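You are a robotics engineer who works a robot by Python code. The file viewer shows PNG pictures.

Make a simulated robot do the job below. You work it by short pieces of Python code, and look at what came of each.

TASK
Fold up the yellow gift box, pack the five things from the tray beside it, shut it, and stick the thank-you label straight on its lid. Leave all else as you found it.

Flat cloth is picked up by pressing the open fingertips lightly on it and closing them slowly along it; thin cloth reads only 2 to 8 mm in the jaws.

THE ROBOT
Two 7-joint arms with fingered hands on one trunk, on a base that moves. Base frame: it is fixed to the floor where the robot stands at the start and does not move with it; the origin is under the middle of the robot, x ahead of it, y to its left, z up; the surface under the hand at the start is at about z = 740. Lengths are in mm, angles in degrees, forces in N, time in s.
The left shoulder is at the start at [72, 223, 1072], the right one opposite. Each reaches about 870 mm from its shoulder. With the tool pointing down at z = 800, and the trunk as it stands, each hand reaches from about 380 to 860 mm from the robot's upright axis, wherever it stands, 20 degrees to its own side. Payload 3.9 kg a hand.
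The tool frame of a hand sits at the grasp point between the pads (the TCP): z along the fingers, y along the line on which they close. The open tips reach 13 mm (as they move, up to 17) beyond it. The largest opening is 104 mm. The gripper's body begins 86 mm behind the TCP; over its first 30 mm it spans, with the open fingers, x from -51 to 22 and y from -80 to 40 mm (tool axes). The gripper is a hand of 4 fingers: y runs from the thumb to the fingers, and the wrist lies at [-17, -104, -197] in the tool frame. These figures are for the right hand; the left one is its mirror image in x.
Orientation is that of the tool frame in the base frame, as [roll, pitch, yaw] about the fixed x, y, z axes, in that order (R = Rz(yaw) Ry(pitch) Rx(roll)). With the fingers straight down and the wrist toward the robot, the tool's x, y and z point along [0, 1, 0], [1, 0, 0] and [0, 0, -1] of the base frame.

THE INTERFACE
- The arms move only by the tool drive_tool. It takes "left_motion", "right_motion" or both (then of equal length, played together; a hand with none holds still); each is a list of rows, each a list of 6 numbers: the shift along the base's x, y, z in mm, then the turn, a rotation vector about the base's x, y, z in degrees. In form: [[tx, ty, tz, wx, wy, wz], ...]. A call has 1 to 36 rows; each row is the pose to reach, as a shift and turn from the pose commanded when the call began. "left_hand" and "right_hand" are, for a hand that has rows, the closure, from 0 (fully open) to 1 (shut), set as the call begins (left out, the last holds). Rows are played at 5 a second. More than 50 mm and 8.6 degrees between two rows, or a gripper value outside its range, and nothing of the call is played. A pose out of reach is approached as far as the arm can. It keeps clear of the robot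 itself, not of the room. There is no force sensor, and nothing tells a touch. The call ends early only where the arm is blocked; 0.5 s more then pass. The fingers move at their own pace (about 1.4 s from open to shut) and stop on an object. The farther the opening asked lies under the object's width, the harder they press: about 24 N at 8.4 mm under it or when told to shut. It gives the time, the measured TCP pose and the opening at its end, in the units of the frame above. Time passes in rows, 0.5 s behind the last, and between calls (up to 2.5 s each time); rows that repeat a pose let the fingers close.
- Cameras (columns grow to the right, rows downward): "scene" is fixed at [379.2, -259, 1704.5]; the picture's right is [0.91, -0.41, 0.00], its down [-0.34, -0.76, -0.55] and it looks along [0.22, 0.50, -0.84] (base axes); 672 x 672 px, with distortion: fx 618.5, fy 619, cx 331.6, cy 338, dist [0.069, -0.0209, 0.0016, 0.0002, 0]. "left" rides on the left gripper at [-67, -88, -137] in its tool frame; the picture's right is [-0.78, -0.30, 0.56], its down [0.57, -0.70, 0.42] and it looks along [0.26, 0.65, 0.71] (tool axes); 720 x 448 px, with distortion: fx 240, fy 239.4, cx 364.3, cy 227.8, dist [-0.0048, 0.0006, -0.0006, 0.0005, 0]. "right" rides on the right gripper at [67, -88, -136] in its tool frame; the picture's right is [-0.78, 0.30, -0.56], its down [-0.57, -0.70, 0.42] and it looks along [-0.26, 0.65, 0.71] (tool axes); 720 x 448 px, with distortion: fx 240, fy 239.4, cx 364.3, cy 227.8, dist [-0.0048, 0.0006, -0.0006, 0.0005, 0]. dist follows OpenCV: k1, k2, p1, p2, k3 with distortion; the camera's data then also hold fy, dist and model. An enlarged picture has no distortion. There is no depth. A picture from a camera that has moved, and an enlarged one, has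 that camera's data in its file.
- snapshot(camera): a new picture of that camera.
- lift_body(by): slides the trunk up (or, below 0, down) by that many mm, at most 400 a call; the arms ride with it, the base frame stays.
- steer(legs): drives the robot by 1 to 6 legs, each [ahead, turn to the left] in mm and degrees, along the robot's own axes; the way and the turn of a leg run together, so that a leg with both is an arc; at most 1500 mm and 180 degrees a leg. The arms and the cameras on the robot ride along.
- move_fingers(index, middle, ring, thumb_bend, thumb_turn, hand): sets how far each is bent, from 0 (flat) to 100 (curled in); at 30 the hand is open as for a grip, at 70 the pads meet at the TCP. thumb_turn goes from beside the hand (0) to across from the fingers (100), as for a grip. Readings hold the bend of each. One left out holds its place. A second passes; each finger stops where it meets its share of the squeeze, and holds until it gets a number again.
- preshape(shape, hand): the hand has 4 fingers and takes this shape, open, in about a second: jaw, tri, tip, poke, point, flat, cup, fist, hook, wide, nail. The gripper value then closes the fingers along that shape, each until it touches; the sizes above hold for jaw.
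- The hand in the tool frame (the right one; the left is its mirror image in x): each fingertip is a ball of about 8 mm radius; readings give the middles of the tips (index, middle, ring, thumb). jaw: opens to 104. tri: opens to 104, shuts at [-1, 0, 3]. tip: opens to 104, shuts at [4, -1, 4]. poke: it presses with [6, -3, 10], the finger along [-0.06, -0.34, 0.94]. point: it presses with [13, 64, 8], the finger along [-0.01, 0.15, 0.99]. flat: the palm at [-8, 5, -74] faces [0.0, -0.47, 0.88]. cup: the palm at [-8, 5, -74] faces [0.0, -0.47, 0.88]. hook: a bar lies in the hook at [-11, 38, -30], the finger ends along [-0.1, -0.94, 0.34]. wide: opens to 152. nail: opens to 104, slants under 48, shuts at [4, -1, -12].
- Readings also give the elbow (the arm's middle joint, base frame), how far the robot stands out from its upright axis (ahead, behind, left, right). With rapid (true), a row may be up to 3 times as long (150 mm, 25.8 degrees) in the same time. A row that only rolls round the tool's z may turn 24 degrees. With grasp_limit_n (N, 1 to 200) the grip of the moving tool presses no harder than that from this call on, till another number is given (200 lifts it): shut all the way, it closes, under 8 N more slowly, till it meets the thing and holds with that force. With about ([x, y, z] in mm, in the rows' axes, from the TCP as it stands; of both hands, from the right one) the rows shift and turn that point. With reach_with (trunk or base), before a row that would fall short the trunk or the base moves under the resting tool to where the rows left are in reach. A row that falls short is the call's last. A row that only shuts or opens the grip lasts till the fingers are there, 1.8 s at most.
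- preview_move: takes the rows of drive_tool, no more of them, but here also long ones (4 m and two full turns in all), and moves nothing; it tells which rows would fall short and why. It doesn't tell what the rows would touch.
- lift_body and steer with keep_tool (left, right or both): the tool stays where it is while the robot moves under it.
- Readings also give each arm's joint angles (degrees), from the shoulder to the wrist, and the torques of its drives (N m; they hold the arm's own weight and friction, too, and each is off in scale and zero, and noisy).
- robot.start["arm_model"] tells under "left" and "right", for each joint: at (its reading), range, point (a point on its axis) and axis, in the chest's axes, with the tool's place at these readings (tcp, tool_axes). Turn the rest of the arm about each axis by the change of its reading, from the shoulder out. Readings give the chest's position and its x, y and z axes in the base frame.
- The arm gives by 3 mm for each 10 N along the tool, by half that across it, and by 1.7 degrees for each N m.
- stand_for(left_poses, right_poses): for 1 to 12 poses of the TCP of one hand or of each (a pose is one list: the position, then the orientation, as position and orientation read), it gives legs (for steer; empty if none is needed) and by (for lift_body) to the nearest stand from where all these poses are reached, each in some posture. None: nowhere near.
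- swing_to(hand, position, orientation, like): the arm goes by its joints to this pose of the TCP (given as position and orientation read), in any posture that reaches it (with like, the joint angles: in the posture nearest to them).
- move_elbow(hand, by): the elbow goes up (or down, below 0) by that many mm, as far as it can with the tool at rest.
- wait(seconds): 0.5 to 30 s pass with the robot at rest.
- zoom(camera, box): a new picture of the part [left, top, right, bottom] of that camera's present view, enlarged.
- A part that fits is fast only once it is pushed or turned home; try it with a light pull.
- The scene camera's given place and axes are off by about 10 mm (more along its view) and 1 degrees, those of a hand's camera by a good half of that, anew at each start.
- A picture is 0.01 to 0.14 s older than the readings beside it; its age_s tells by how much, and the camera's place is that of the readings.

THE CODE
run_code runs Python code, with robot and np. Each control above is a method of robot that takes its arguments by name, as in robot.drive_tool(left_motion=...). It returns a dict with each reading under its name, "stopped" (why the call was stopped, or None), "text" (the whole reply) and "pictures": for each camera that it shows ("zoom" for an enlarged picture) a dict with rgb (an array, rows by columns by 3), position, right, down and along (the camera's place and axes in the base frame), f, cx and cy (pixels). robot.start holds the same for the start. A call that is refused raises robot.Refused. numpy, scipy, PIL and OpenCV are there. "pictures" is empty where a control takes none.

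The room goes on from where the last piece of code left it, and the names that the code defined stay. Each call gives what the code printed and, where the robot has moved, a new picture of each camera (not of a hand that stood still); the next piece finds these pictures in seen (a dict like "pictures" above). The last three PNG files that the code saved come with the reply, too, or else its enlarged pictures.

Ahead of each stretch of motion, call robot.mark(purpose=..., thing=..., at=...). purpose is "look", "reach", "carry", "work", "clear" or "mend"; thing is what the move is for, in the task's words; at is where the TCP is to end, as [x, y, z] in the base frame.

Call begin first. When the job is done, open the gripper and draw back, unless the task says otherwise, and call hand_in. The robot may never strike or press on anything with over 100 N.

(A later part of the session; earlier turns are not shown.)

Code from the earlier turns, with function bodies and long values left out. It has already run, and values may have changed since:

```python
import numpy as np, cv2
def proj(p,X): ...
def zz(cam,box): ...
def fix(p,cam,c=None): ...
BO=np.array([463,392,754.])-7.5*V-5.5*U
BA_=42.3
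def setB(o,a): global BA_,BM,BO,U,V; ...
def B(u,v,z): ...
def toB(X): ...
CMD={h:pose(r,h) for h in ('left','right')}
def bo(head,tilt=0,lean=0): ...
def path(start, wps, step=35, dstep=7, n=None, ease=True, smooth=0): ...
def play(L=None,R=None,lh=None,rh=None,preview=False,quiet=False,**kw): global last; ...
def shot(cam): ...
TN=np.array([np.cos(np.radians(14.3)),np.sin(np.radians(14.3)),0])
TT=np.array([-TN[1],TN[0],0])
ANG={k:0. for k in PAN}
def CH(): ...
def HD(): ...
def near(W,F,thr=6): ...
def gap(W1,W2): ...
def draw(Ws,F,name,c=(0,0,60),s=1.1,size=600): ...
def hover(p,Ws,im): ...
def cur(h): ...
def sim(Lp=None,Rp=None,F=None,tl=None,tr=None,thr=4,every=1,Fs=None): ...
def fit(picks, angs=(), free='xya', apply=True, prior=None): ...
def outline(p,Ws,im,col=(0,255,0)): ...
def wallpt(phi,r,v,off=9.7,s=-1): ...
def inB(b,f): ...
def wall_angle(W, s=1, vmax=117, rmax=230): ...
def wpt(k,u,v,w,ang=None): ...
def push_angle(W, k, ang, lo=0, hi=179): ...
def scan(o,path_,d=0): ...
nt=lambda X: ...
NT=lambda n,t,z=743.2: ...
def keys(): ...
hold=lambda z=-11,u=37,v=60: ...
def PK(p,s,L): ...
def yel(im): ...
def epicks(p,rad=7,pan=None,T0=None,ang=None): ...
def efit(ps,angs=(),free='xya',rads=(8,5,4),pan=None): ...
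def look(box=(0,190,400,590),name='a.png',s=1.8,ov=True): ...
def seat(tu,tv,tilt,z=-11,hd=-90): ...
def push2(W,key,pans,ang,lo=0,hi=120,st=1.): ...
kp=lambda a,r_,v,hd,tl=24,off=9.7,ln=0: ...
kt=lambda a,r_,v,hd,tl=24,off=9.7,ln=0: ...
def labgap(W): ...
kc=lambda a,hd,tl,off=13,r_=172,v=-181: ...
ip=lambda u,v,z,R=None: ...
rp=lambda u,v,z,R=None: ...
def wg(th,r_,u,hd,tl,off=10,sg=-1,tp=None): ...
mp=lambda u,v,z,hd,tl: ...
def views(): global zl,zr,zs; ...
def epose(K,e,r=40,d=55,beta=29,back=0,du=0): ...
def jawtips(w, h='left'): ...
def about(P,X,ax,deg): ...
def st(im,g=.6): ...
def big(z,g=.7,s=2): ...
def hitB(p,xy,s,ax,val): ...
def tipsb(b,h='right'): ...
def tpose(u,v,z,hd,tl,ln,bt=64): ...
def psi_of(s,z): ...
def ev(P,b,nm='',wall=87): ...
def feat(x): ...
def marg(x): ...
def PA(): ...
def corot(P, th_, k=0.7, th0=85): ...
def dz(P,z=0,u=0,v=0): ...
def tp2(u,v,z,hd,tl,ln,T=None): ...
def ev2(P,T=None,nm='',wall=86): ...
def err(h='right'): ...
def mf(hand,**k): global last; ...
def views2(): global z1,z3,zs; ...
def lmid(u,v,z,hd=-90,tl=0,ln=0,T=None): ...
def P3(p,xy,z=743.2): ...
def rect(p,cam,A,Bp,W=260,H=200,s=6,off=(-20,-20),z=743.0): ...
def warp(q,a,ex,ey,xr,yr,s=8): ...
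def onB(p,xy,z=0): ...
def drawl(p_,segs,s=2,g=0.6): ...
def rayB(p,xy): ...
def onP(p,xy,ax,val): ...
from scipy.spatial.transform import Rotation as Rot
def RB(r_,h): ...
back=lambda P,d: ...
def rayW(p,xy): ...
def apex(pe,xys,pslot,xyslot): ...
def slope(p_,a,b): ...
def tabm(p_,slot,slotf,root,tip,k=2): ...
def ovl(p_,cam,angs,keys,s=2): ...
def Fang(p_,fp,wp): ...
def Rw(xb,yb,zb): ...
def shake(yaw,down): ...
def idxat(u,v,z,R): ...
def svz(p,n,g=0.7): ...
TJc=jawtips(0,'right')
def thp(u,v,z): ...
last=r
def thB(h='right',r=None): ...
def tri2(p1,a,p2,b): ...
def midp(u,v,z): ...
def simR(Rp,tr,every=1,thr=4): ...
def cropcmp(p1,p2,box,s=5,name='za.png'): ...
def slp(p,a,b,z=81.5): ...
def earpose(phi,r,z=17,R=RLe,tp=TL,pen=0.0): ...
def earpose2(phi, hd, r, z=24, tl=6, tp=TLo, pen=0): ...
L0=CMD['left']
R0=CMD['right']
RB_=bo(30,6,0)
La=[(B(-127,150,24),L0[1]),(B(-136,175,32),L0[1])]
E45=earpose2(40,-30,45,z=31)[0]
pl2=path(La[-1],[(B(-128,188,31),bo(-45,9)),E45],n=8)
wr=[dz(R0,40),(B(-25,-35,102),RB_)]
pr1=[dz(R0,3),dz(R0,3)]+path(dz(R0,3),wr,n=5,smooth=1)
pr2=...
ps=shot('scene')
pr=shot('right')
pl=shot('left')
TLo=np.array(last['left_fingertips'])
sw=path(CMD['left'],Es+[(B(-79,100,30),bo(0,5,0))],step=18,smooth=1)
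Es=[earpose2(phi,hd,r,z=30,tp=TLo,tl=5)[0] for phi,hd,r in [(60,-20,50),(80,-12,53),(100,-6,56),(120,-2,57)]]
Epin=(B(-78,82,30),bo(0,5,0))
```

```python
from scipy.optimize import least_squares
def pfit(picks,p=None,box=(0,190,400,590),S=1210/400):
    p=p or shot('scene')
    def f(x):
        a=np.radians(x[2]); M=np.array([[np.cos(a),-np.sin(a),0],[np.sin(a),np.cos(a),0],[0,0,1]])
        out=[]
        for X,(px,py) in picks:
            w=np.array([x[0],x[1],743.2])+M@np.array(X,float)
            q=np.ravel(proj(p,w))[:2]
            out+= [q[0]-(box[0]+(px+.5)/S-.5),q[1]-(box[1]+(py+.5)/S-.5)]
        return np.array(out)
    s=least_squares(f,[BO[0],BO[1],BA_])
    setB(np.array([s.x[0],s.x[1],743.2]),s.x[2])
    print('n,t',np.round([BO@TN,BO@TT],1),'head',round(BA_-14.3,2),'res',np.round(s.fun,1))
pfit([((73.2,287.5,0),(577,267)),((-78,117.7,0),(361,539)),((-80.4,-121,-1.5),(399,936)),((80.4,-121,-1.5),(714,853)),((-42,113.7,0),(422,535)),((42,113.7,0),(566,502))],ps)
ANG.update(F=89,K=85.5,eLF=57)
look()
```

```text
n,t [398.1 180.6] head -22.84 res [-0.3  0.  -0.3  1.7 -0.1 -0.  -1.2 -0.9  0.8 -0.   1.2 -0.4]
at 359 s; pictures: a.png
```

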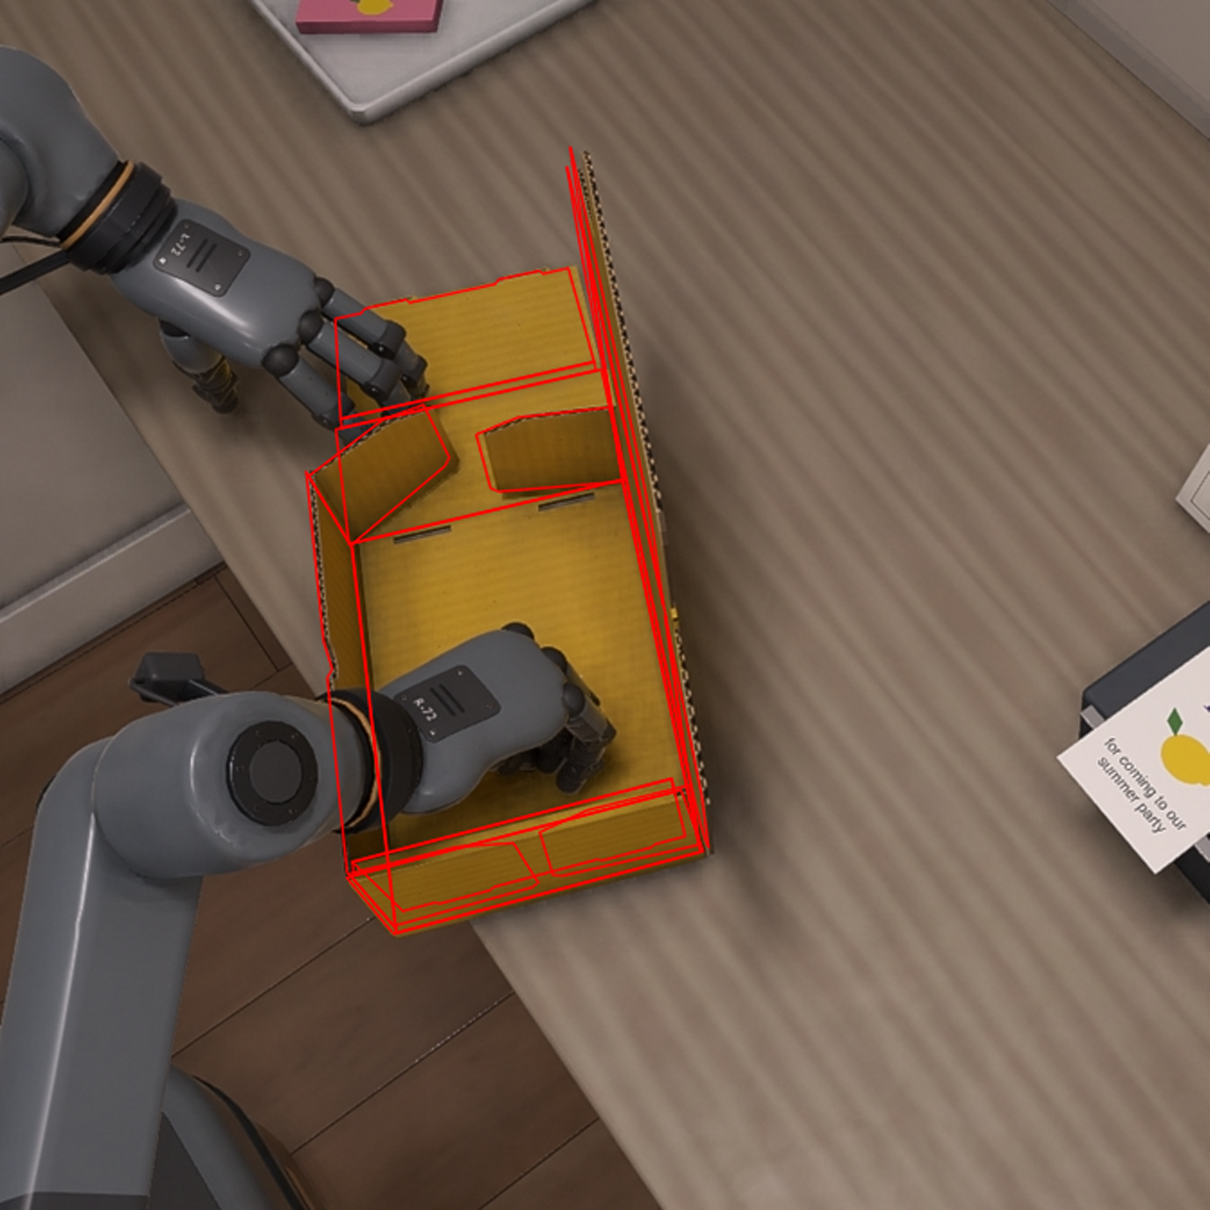

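```python
def pfit(picks,box=(0,190,400,590),S=1.8):
    p=fix(zz('scene',list(box)),'scene')
    def f(x):
        a=np.radians(x[2]); M=np.array([[np.cos(a),-np.sin(a),0],[np.sin(a),np.cos(a),0],[0,0,1]])
        out=[]
        for X,(px,py) in picks:
            w=np.array([x[0],x[1],743.2])+M@np.array(X,float)
            q=np.ravel(proj(p,w))[:2]
            out+= [q[0]*S-px,q[1]*S-py]
        return np.array(out)
    s=least_squares(f,[BO[0],BO[1],BA_])
    setB(np.array([s.x[0],s.x[1],743.2]),s.x[2])
    print('n,t',np.round([BO@TN,BO@TT],1),'head',round(BA_-14.3,2),'res',np.round(s.fun,1))
pfit([((73.2,287.5,0),(577,267)),((-78,117.7,0),(361,539)),((-80.4,-121,-1.5),(399,936)),((80.4,-121,-1.5),(714,853)),((-42,113.7,0),(422,535)),((42,113.7,0),(566,502))])
look()
```

```text
n,t [401.7 178.6] head -23.07 res [-1.2 -0.6 -0.4  4.7  1.5 -2.  -4.1 -0.4  2.1 -0.1  2.4 -0.7]
at 359 s; pictures: a.png
```

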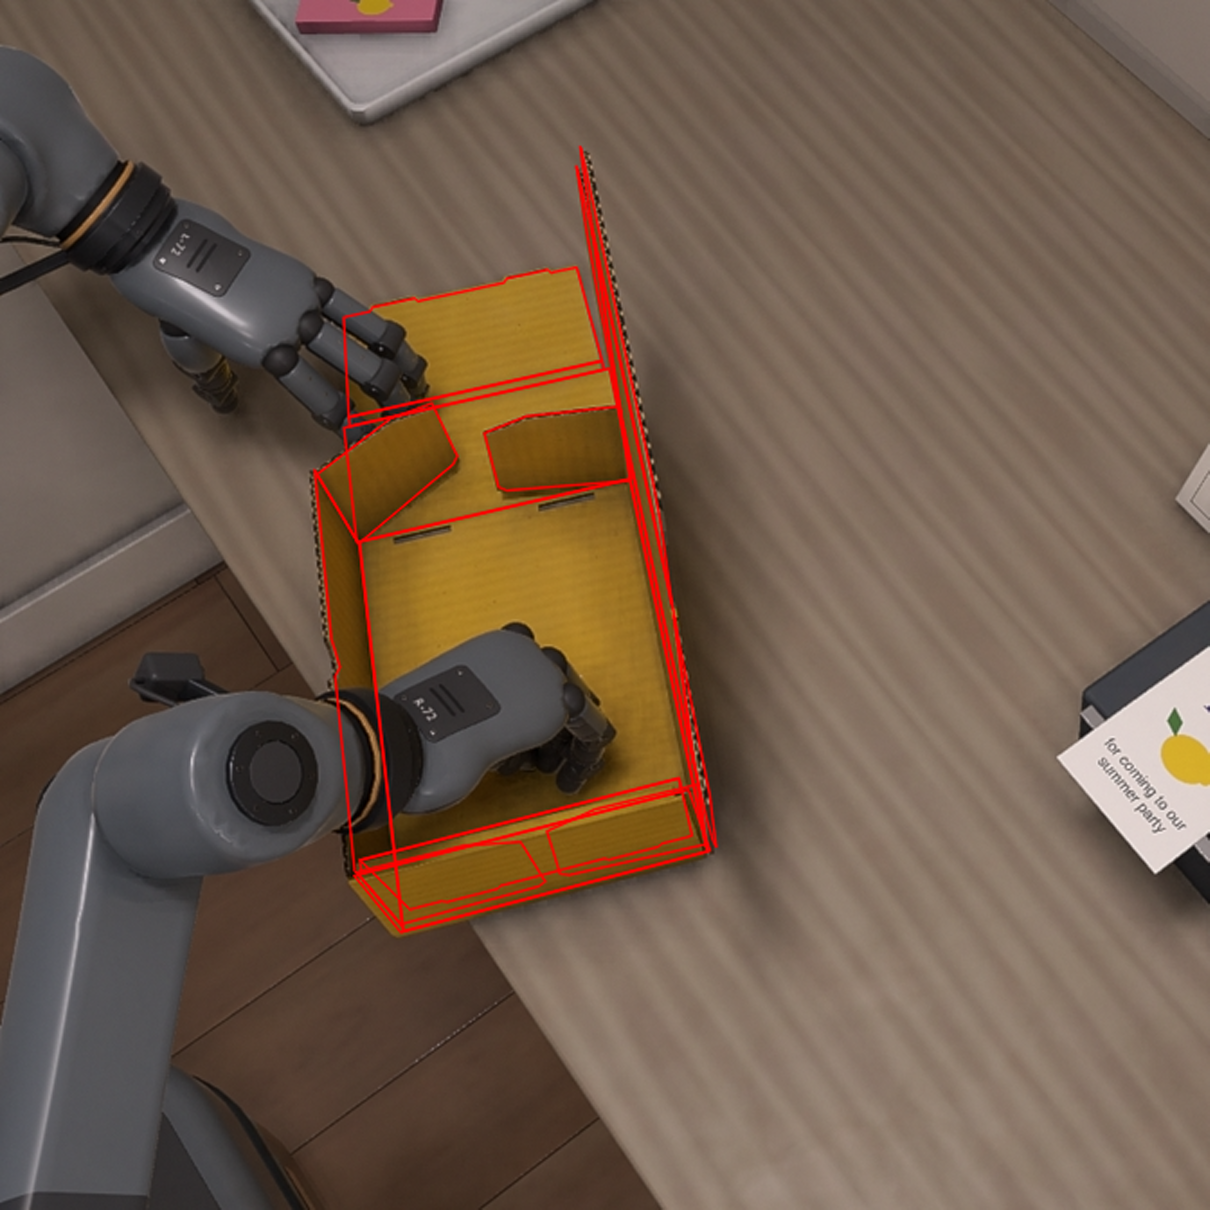

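```python
ANG.update(F=86.5)
Es=[earpose2(phi,hd,r,z=30,tp=TLo,tl=5)[0] for phi,hd,r in [(60,-20,50),(80,-12,53),(100,-6,56),(120,-2,57)]]
Epin=(B(-79,82,30),bo(0,5,0))
sw=path(CMD['left'],Es+[(B(-79,102,30),bo(0,5,0))],step=18,smooth=1)
robot.mark(purpose='work',thing='front left ear of the gift box: fold it in',at=[float(x) for x in Epin[0]])
play(L=sw)
look()
```

```text
t=361.7 stopped=None base=[-190.6, 167.3, 15.5] chest=[-194.5, 168.6, 1143.3]
 left B[-80.52 103.43  30.5 ] w=94.8 bend=[33.0, 33.0, 33.0, 33.0, 98.0] q=[5, 23, -33, 117, 10, -67, 19] elbow=[-160.7, 507.7, 870.9]
 right B[ -1.78 -42.87  12.8 ] w=0.0 bend=[71.0, 71.0, 71.0, 72.0, 100.0] q=[10, 25, -43, 111, -8, -70, 51] elbow=[31.4, -106.6, 878.8]
   left err [-1.52  1.43  0.5 ] [-0.2   0.1  -0.03] tips [[-25.3, 91.2, 29.9], [-25.6, 114.7, 31.5], [-24.8, 138.1, 35.1], [-137.1, 104.1, 23.3]]
   right err [-1.91  1.67  8.3 ] [ 0.4  -0.13  0.25] tips [[-1.3, -34.7, 10.9], [7.1, -51.8, 9.5], [15.5, -67.7, 13.2], [-3.5, -46.1, 11.5]]
at 362 s; pictures: scene, left, a.png
```

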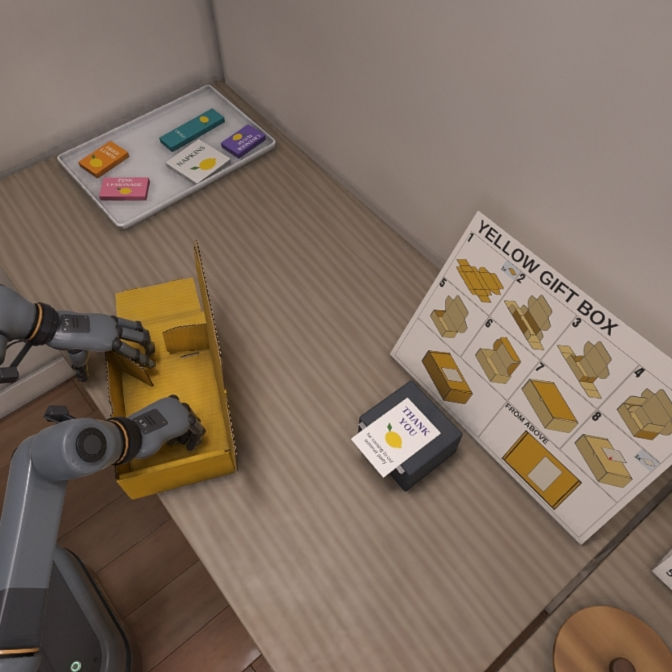

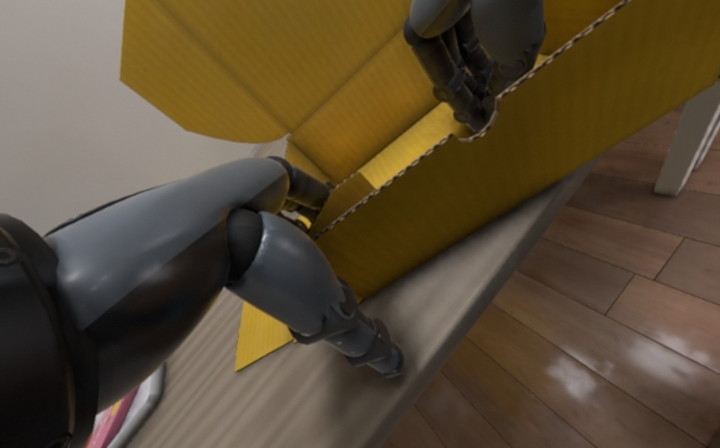

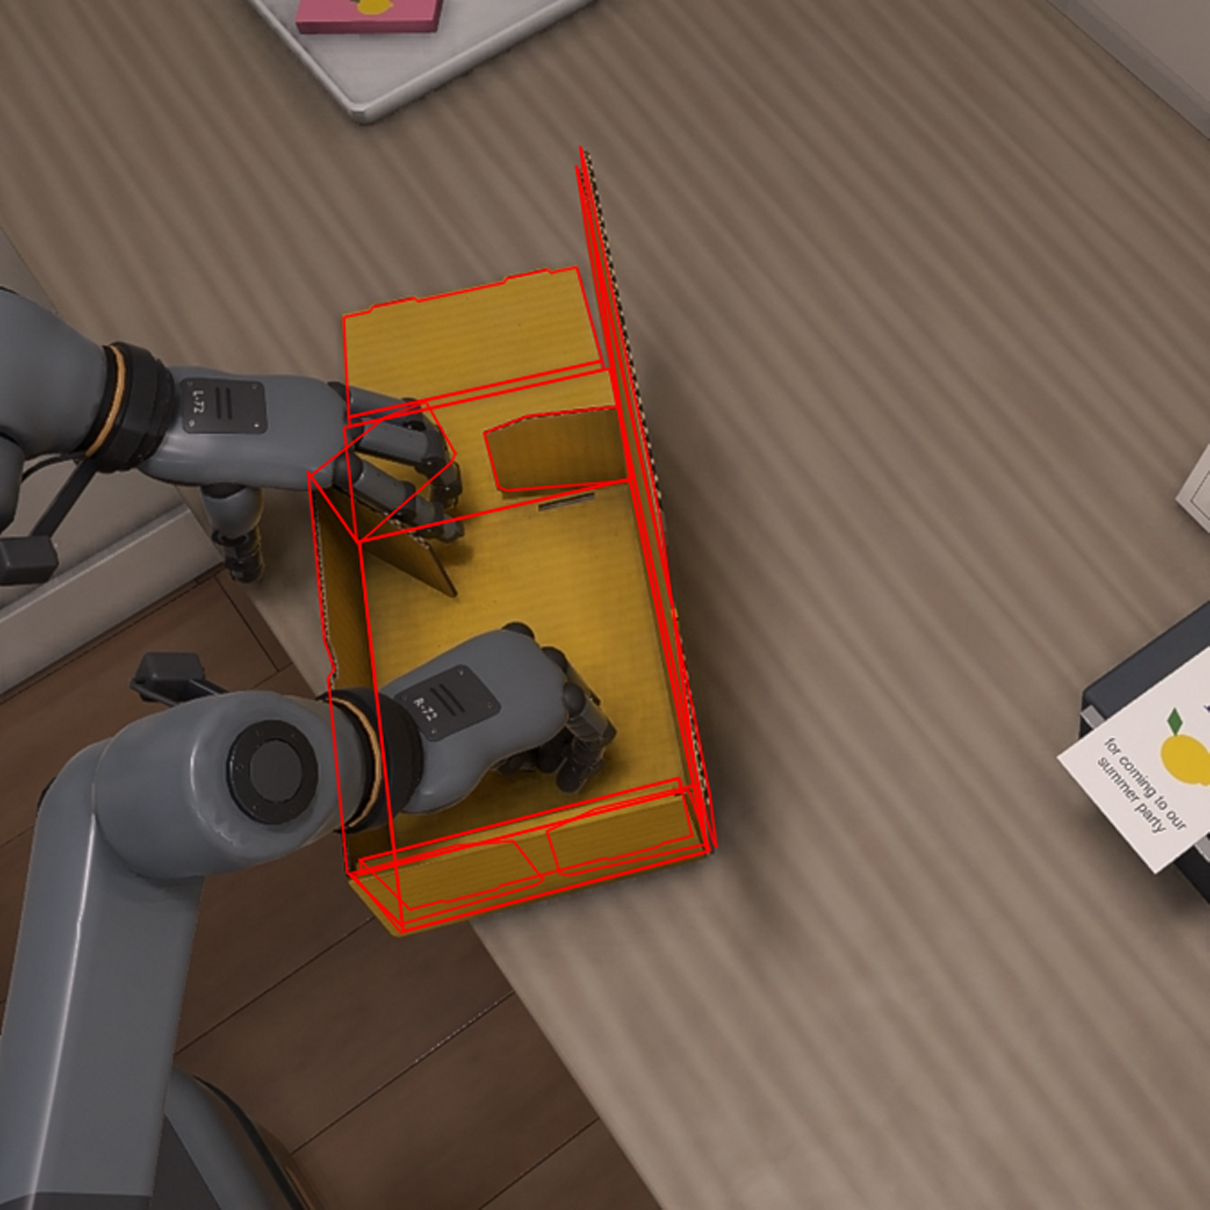

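```python
Epin=(B(-78,81,40),bo(0,5,0))
play(L=path(CMD['left'],[Epin],n=4)+[Epin]*4,lh=1.0)
look(ov=False)
```

```text
t=363.7 stopped=None base=[-190.6, 167.3, 15.5] chest=[-195.0, 169.3, 1142.7]
 left B[-79.64  83.32  40.3 ] w=75.0 bend=[33.0, 55.0, 58.0, 38.0, 98.0] q=[6, 21, -35, 118, 7, -70, 21] elbow=[-153.3, 497.6, 870.5]
 right B[ -1.78 -42.87  12.8 ] w=0.0 bend=[71.0, 71.0, 71.0, 72.0, 100.0] q=[10, 25, -43, 111, -7, -70, 51] elbow=[31.4, -106.6, 878.8]
   left err [-1.64  2.32  0.3 ] [-0.1   0.1  -0.03] tips [[-24.4, 71.1, 39.6], [-53.0, 94.1, 38.6], [-56.0, 115.0, 42.5], [-127.7, 83.7, 33.2]]
   right err [-1.91  1.67  8.3 ] [ 0.4  -0.13  0.25] tips [[-1.3, -34.7, 10.9], [7.1, -51.8, 9.5], [15.5, -67.7, 13.2], [-3.5, -46.1, 11.5]]
at 364 s; pictures: scene, left, a.png
```

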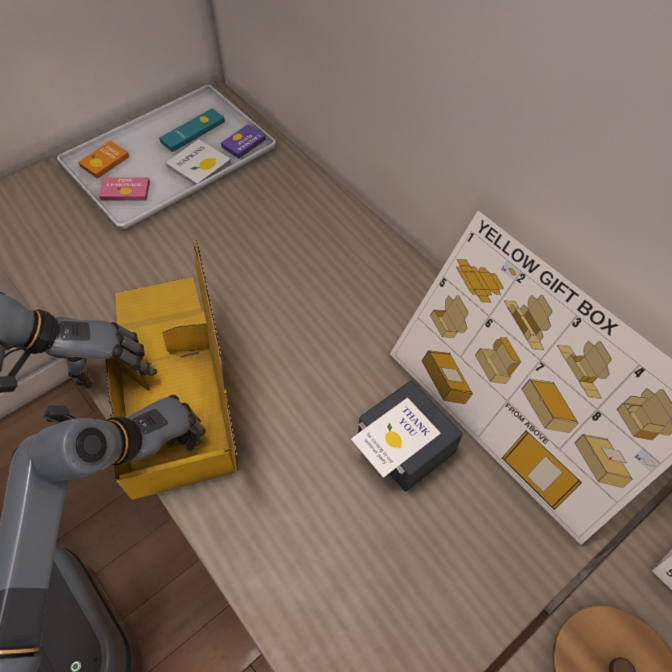

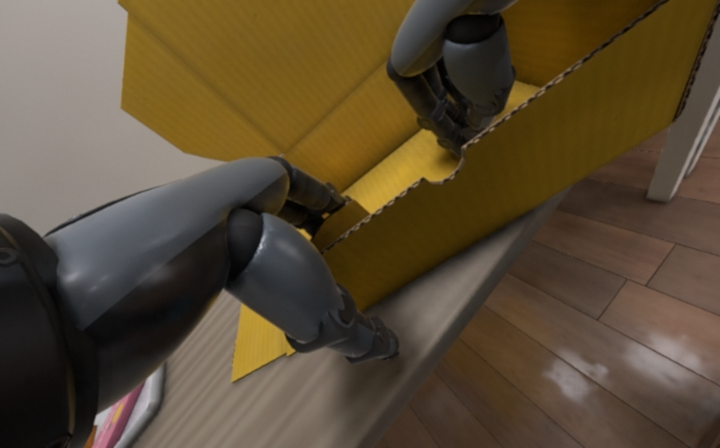

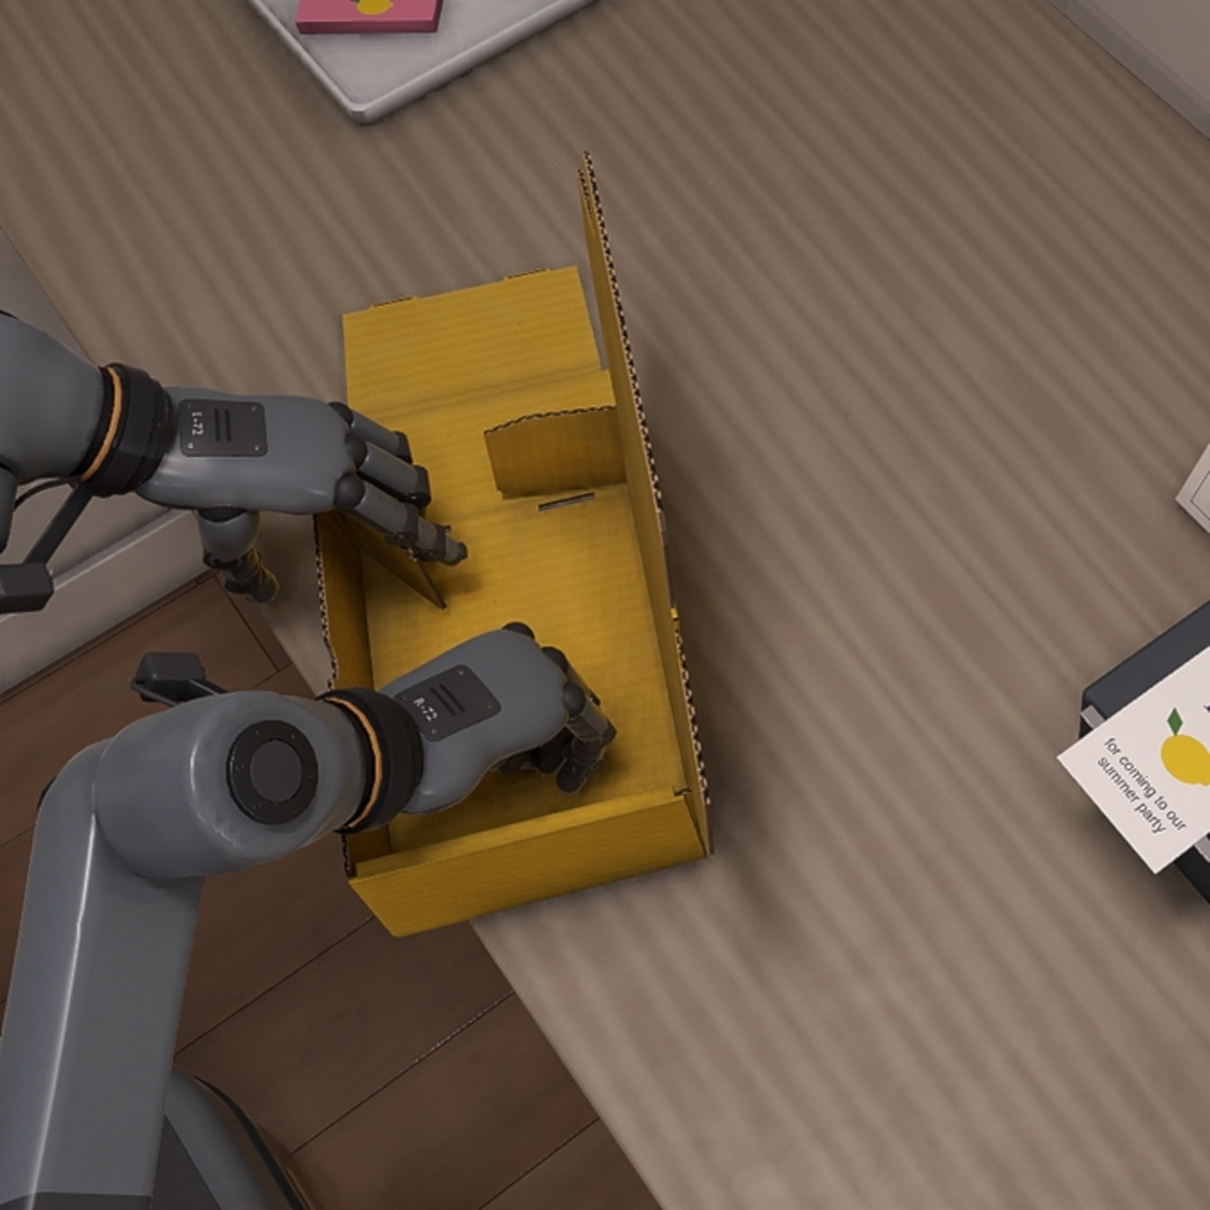

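```python
play(L=[CMD['left']],lh=1.0)
look(ov=False)
```

```text
t=366.5 stopped=None base=[-190.6, 167.3, 15.5] chest=[-195.1, 169.4, 1142.7]
 left B[-79.74  83.31  40.3 ] w=36.4 bend=[33.0, 57.0, 68.0, 68.0, 100.0] q=[6, 21, -35, 118, 7, -70, 21] elbow=[-153.3, 497.6, 870.5]
 right B[ -1.78 -42.87  12.8 ] w=0.0 bend=[71.0, 71.0, 71.0, 72.0, 100.0] q=[10, 25, -43, 111, -8, -70, 51] elbow=[31.4, -106.6, 878.8]
   left err [-1.74  2.31  0.3 ] [-0.1   0.1  -0.03] tips [[-24.5, 71.1, 39.6], [-54.7, 94.5, 38.0], [-70.0, 113.5, 40.2], [-91.7, 83.7, 35.2]]
   right err [-1.91  1.67  8.3 ] [ 0.4  -0.13  0.25] tips [[-1.3, -34.7, 10.9], [7.1, -51.8, 9.5], [15.5, -67.7, 13.2], [-3.5, -46.1, 11.5]]
at 367 s; pictures: scene, left, a.png
```

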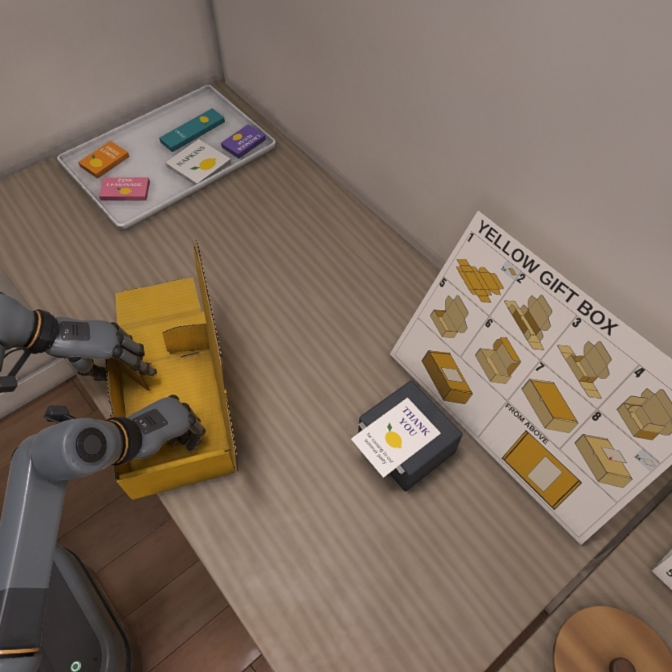

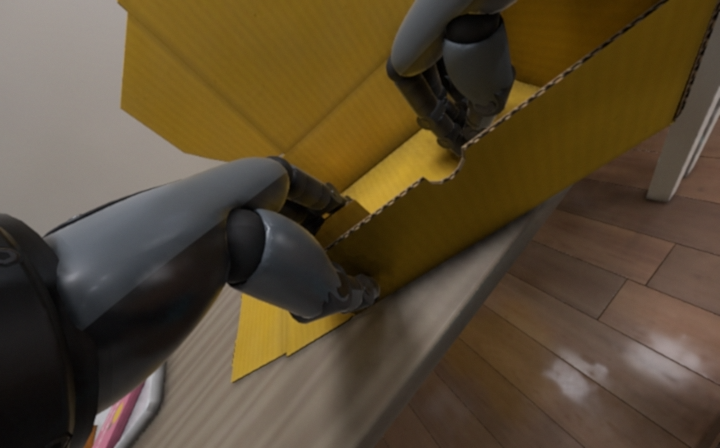

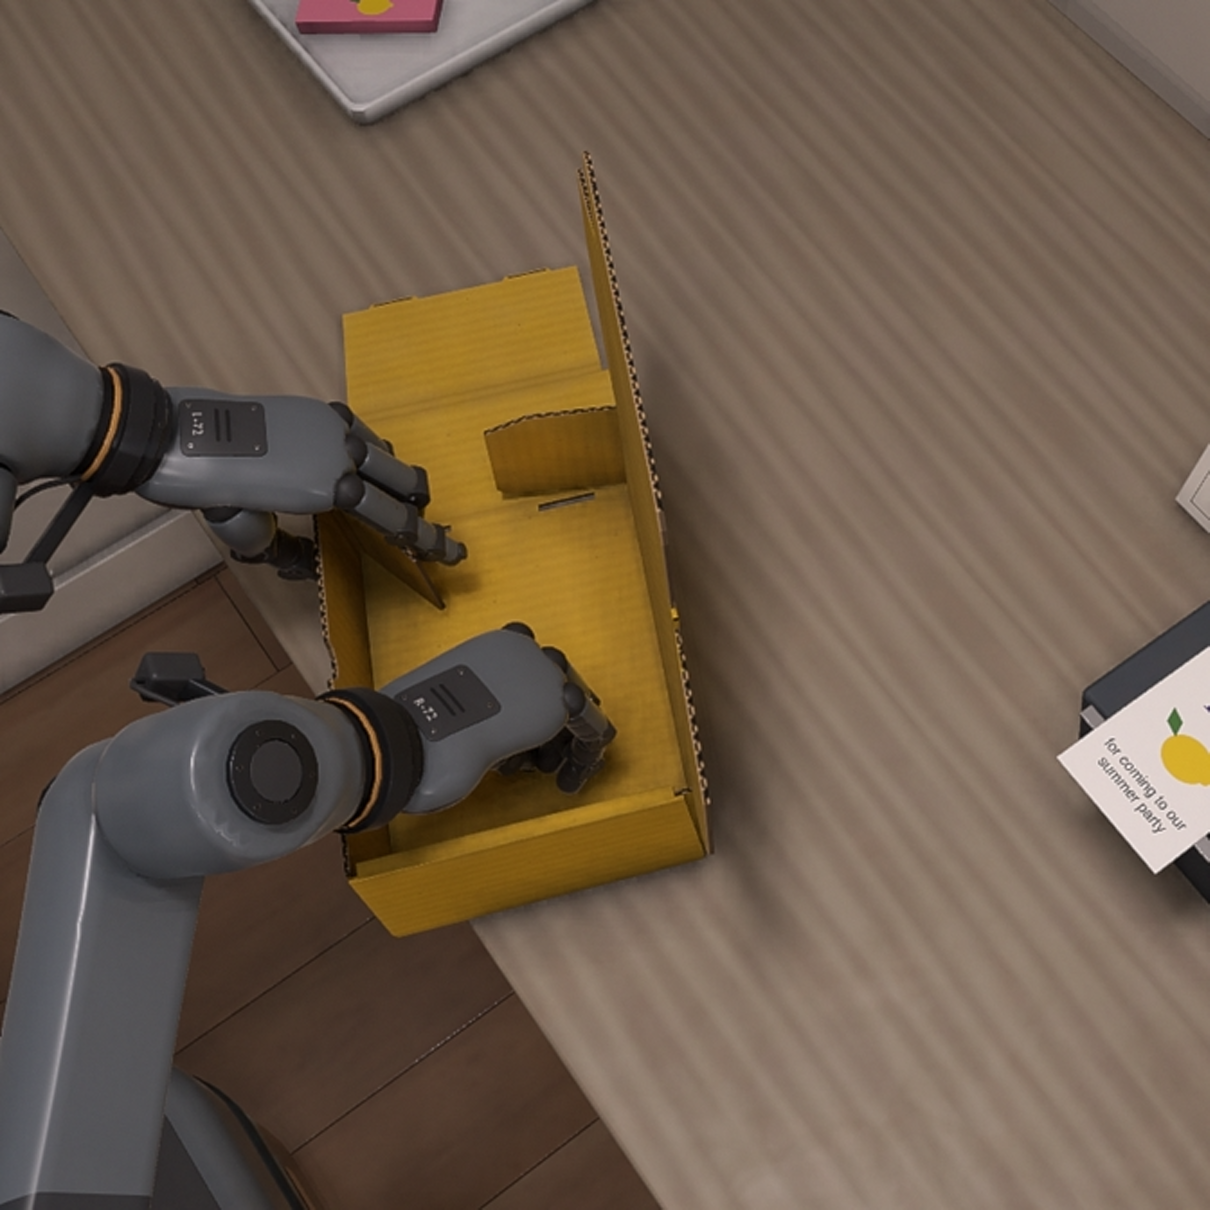

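```python
Ep2=dz(CMD['left'],0,3,-10)
play(L=path(CMD['left'],[Ep2],n=2)+[Ep2]*5)
look(ov=False)
```

```text
t=368.4 stopped=None base=[-190.6, 167.3, 15.5] chest=[-195.2, 169.8, 1142.8]
 left B[-77.42  74.16  42.  ] w=2.5 bend=[60.0, 60.0, 59.0, 33.0, 100.0] q=[6, 20, -36, 118, 5, -70, 21] elbow=[-154.2, 495.5, 867.2]
 right B[  1.89 -43.02  11.8 ] w=0.0 bend=[71.0, 71.0, 71.0, 73.0, 100.0] q=[10, 25, -43, 111, -8, -69, 51] elbow=[31.4, -106.6, 878.8]
   left err [-2.42  3.16  2.  ] [ 0.2  -0.2   0.07] tips [[-55.0, 65.7, 41.1], [-59.0, 85.0, 36.2], [-54.6, 105.1, 44.6], [-77.0, 75.4, 38.6]]
   right err [1.75 1.53 7.3 ] [ 0.41 -0.58  0.15] tips [[2.3, -34.3, 8.1], [10.7, -52.0, 8.6], [19.2, -67.9, 12.3], [1.0, -45.6, 9.7]]
at 368 s; pictures: scene, left, a.png
```

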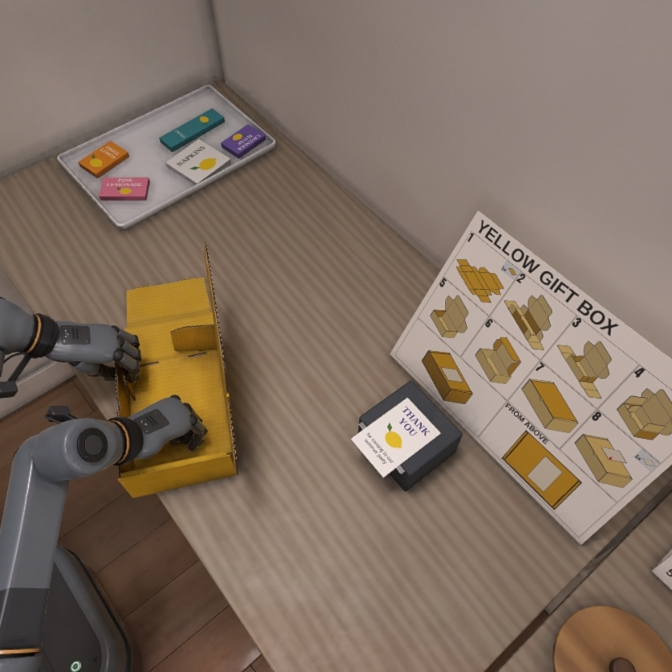

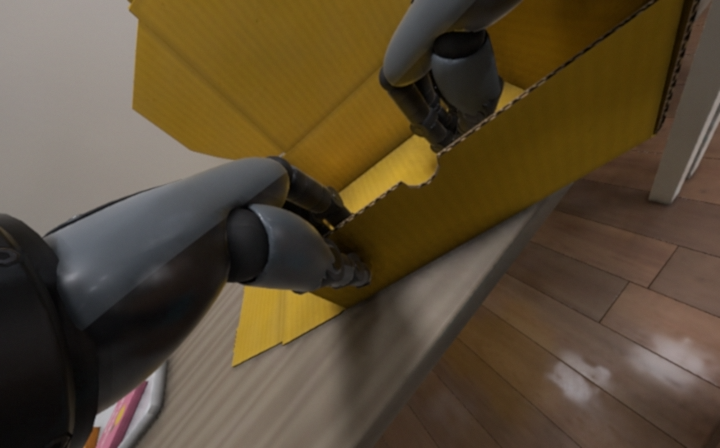

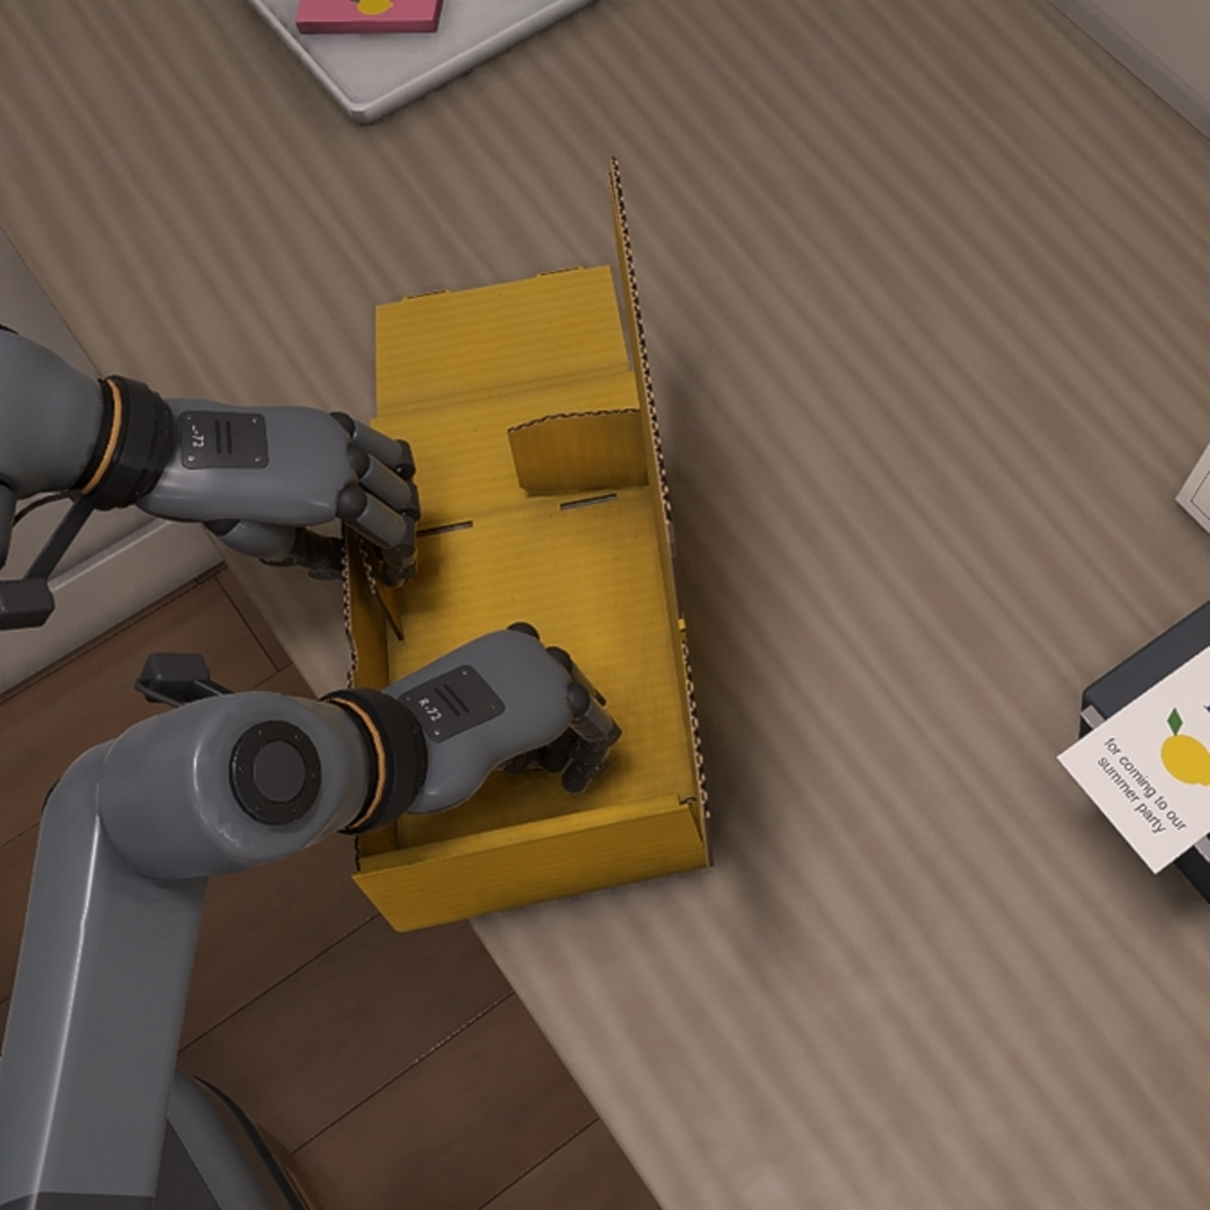

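```python
pfit([((73.2,287.5,0),(610,266)),((-73.2,287.5,0),(376,305)),((-80.4,-121,-1.5),(401,932)),((80.4,-121,-1.5),(712,866)),((-42,113.7,0),(443,527)),((42,113.7,0),(588,502))])
ANG.update(F=91,eLF=170)
print(thB('left'),thB('right'))
piv=B(*thB('right')[[0,1,3]].mean(0)); print(toB(piv),nt(piv))
rot=9-(BA_-14.3); print(rot)
def turn(P,X,deg):
    Q=Rot.from_euler('z',deg,degrees=True).as_matrix(); return (X+Q@(P[0]-X),Q@P[1])
c1=turn((BO,np.eye(3)),piv,rot)[0]; print('centre after',nt(c1))
Lt=[turn(CMD['left'],piv,rot*s) for s in (1-np.cos(np.linspace(0,np.pi,10)[1:]))/2]
Rt=[turn(dz(CMD['right'],5.5),piv,rot*s) for s in (1-np.cos(np.linspace(0,np.pi,10)[1:]))/2]
play(L=Lt,R=Rt,preview=True)
sim(Lt[-1:],Rt[-1:],thr=-50)
```

```text
n,t [406.3 174.5] head -26.03 res [-0.5  0.7  0.2  2.3 -1.5 -2.2 -0.9 -2.8  1.6  3.   1.4  0.7]
[[-64.32  64.41  41.09]
 [-69.31  83.49  36.18]
 [-65.91 103.77  44.59]
 [-86.77  72.94  38.63]] [[ -1.9  -32.45   8.1 ]
 [  7.42 -49.7    8.6 ]
 [ 16.66 -65.16  12.33]
 [ -2.62 -43.84   9.65]]
[  0.97 -42.     8.78] (389, 136)
35.03313705761192
centre after (381, 178)
every row is in reach
left fingertips at the last pose, as now bent (base frame): [[243.0, 299.0, 782.0], [231.0, 315.0, 778.0], [226.0, 335.0, 785.0], [219.0, 298.0, 780.0]]
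right fingertips at the last pose, as now bent (base frame): [[336.0, 233.0, 749.0], [350.0, 222.0, 750.0], [366.0, 211.0, 753.0], [340.0, 223.0, 752.0]]
0 gap (16.9, 'cam', 'j6')  L {} R {}
q {'left': array([ -1.66,   5.99, -52.41, 114.68, -34.38, -87.8 ,  58.13]), 'right': array([ 15.87,  42.54, -43.46, 113.85,  28.62, -51.06,  18.72])}
at 368 s; pictures: scene, 899_zoom.png
```

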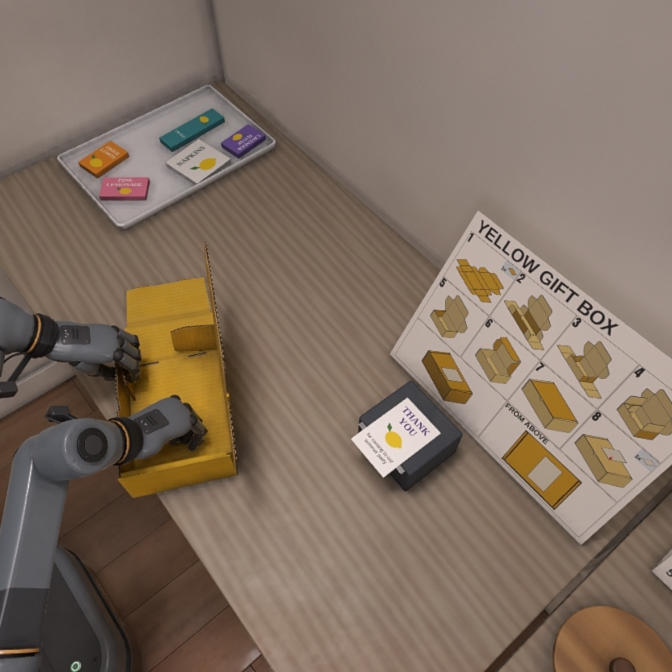

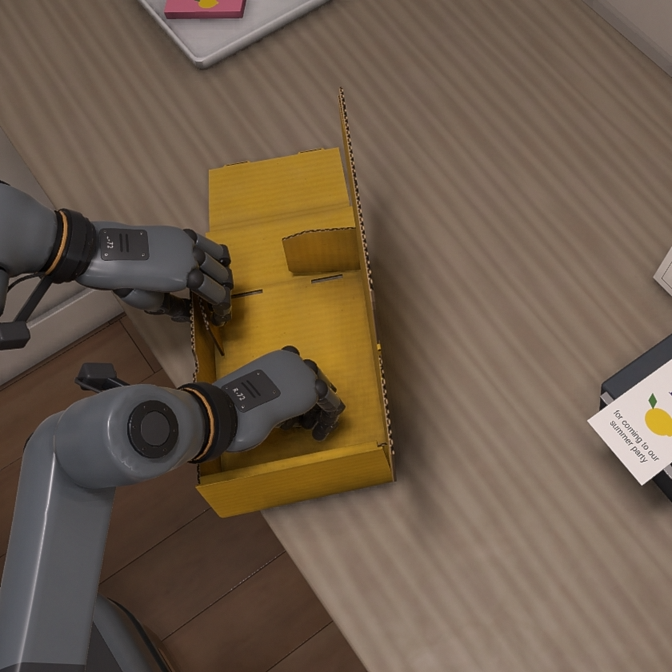

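```python
robot.mark(purpose='mend',thing='gift box: turn it back so the left wing overhangs the table edge',at=[float(x) for x in Lt[-1][0]])
Rl=dz(CMD['right'],5.5)
play(L=[CMD['left']]+Lt+[Lt[-1]],R=[Rl]+Rt+[dz(Rt[-1],-5)])
Q=Rot.from_euler('z',rot,degrees=True).as_matrix()
setB(piv+Q@(BO-piv),BA_+rot)
look()
```

```text
t=371.0 stopped=None base=[-190.6, 167.3, 15.5] chest=[-194.5, 169.1, 1142.3]
 left B[-133.99    0.39   41.6 ] w=3.7 bend=[59.0, 60.0, 63.0, 70.0, 100.0] q=[3, 12, -55, 117, -30, -90, 63] elbow=[-164.2, 447.3, 854.8]
 right B[ -2.27 -44.67  11.3 ] w=0.0 bend=[71.0, 71.0, 71.0, 73.0, 100.0] q=[16, 42, -44, 114, 28, -51, 19] elbow=[77.7, -169.1, 930.9]
   left err [-1.41  0.84  1.6 ] [ 0.17 -0.38 -0.66] tips [[-110.2, 6.6, 40.7], [-126.1, 19.5, 37.0], [-137.9, 35.9, 42.8], [-132.4, 0.9, 38.6]]
   right err [-0.03  0.6   6.3 ] [ 0.15 -0.4   0.32] tips [[-6.9, -38.7, 8.2], [10.2, -46.3, 8.2], [26.7, -53.5, 12.0], [-1.4, -47.3, 9.2]]
at 371 s; pictures: scene, right, left, a.png
```

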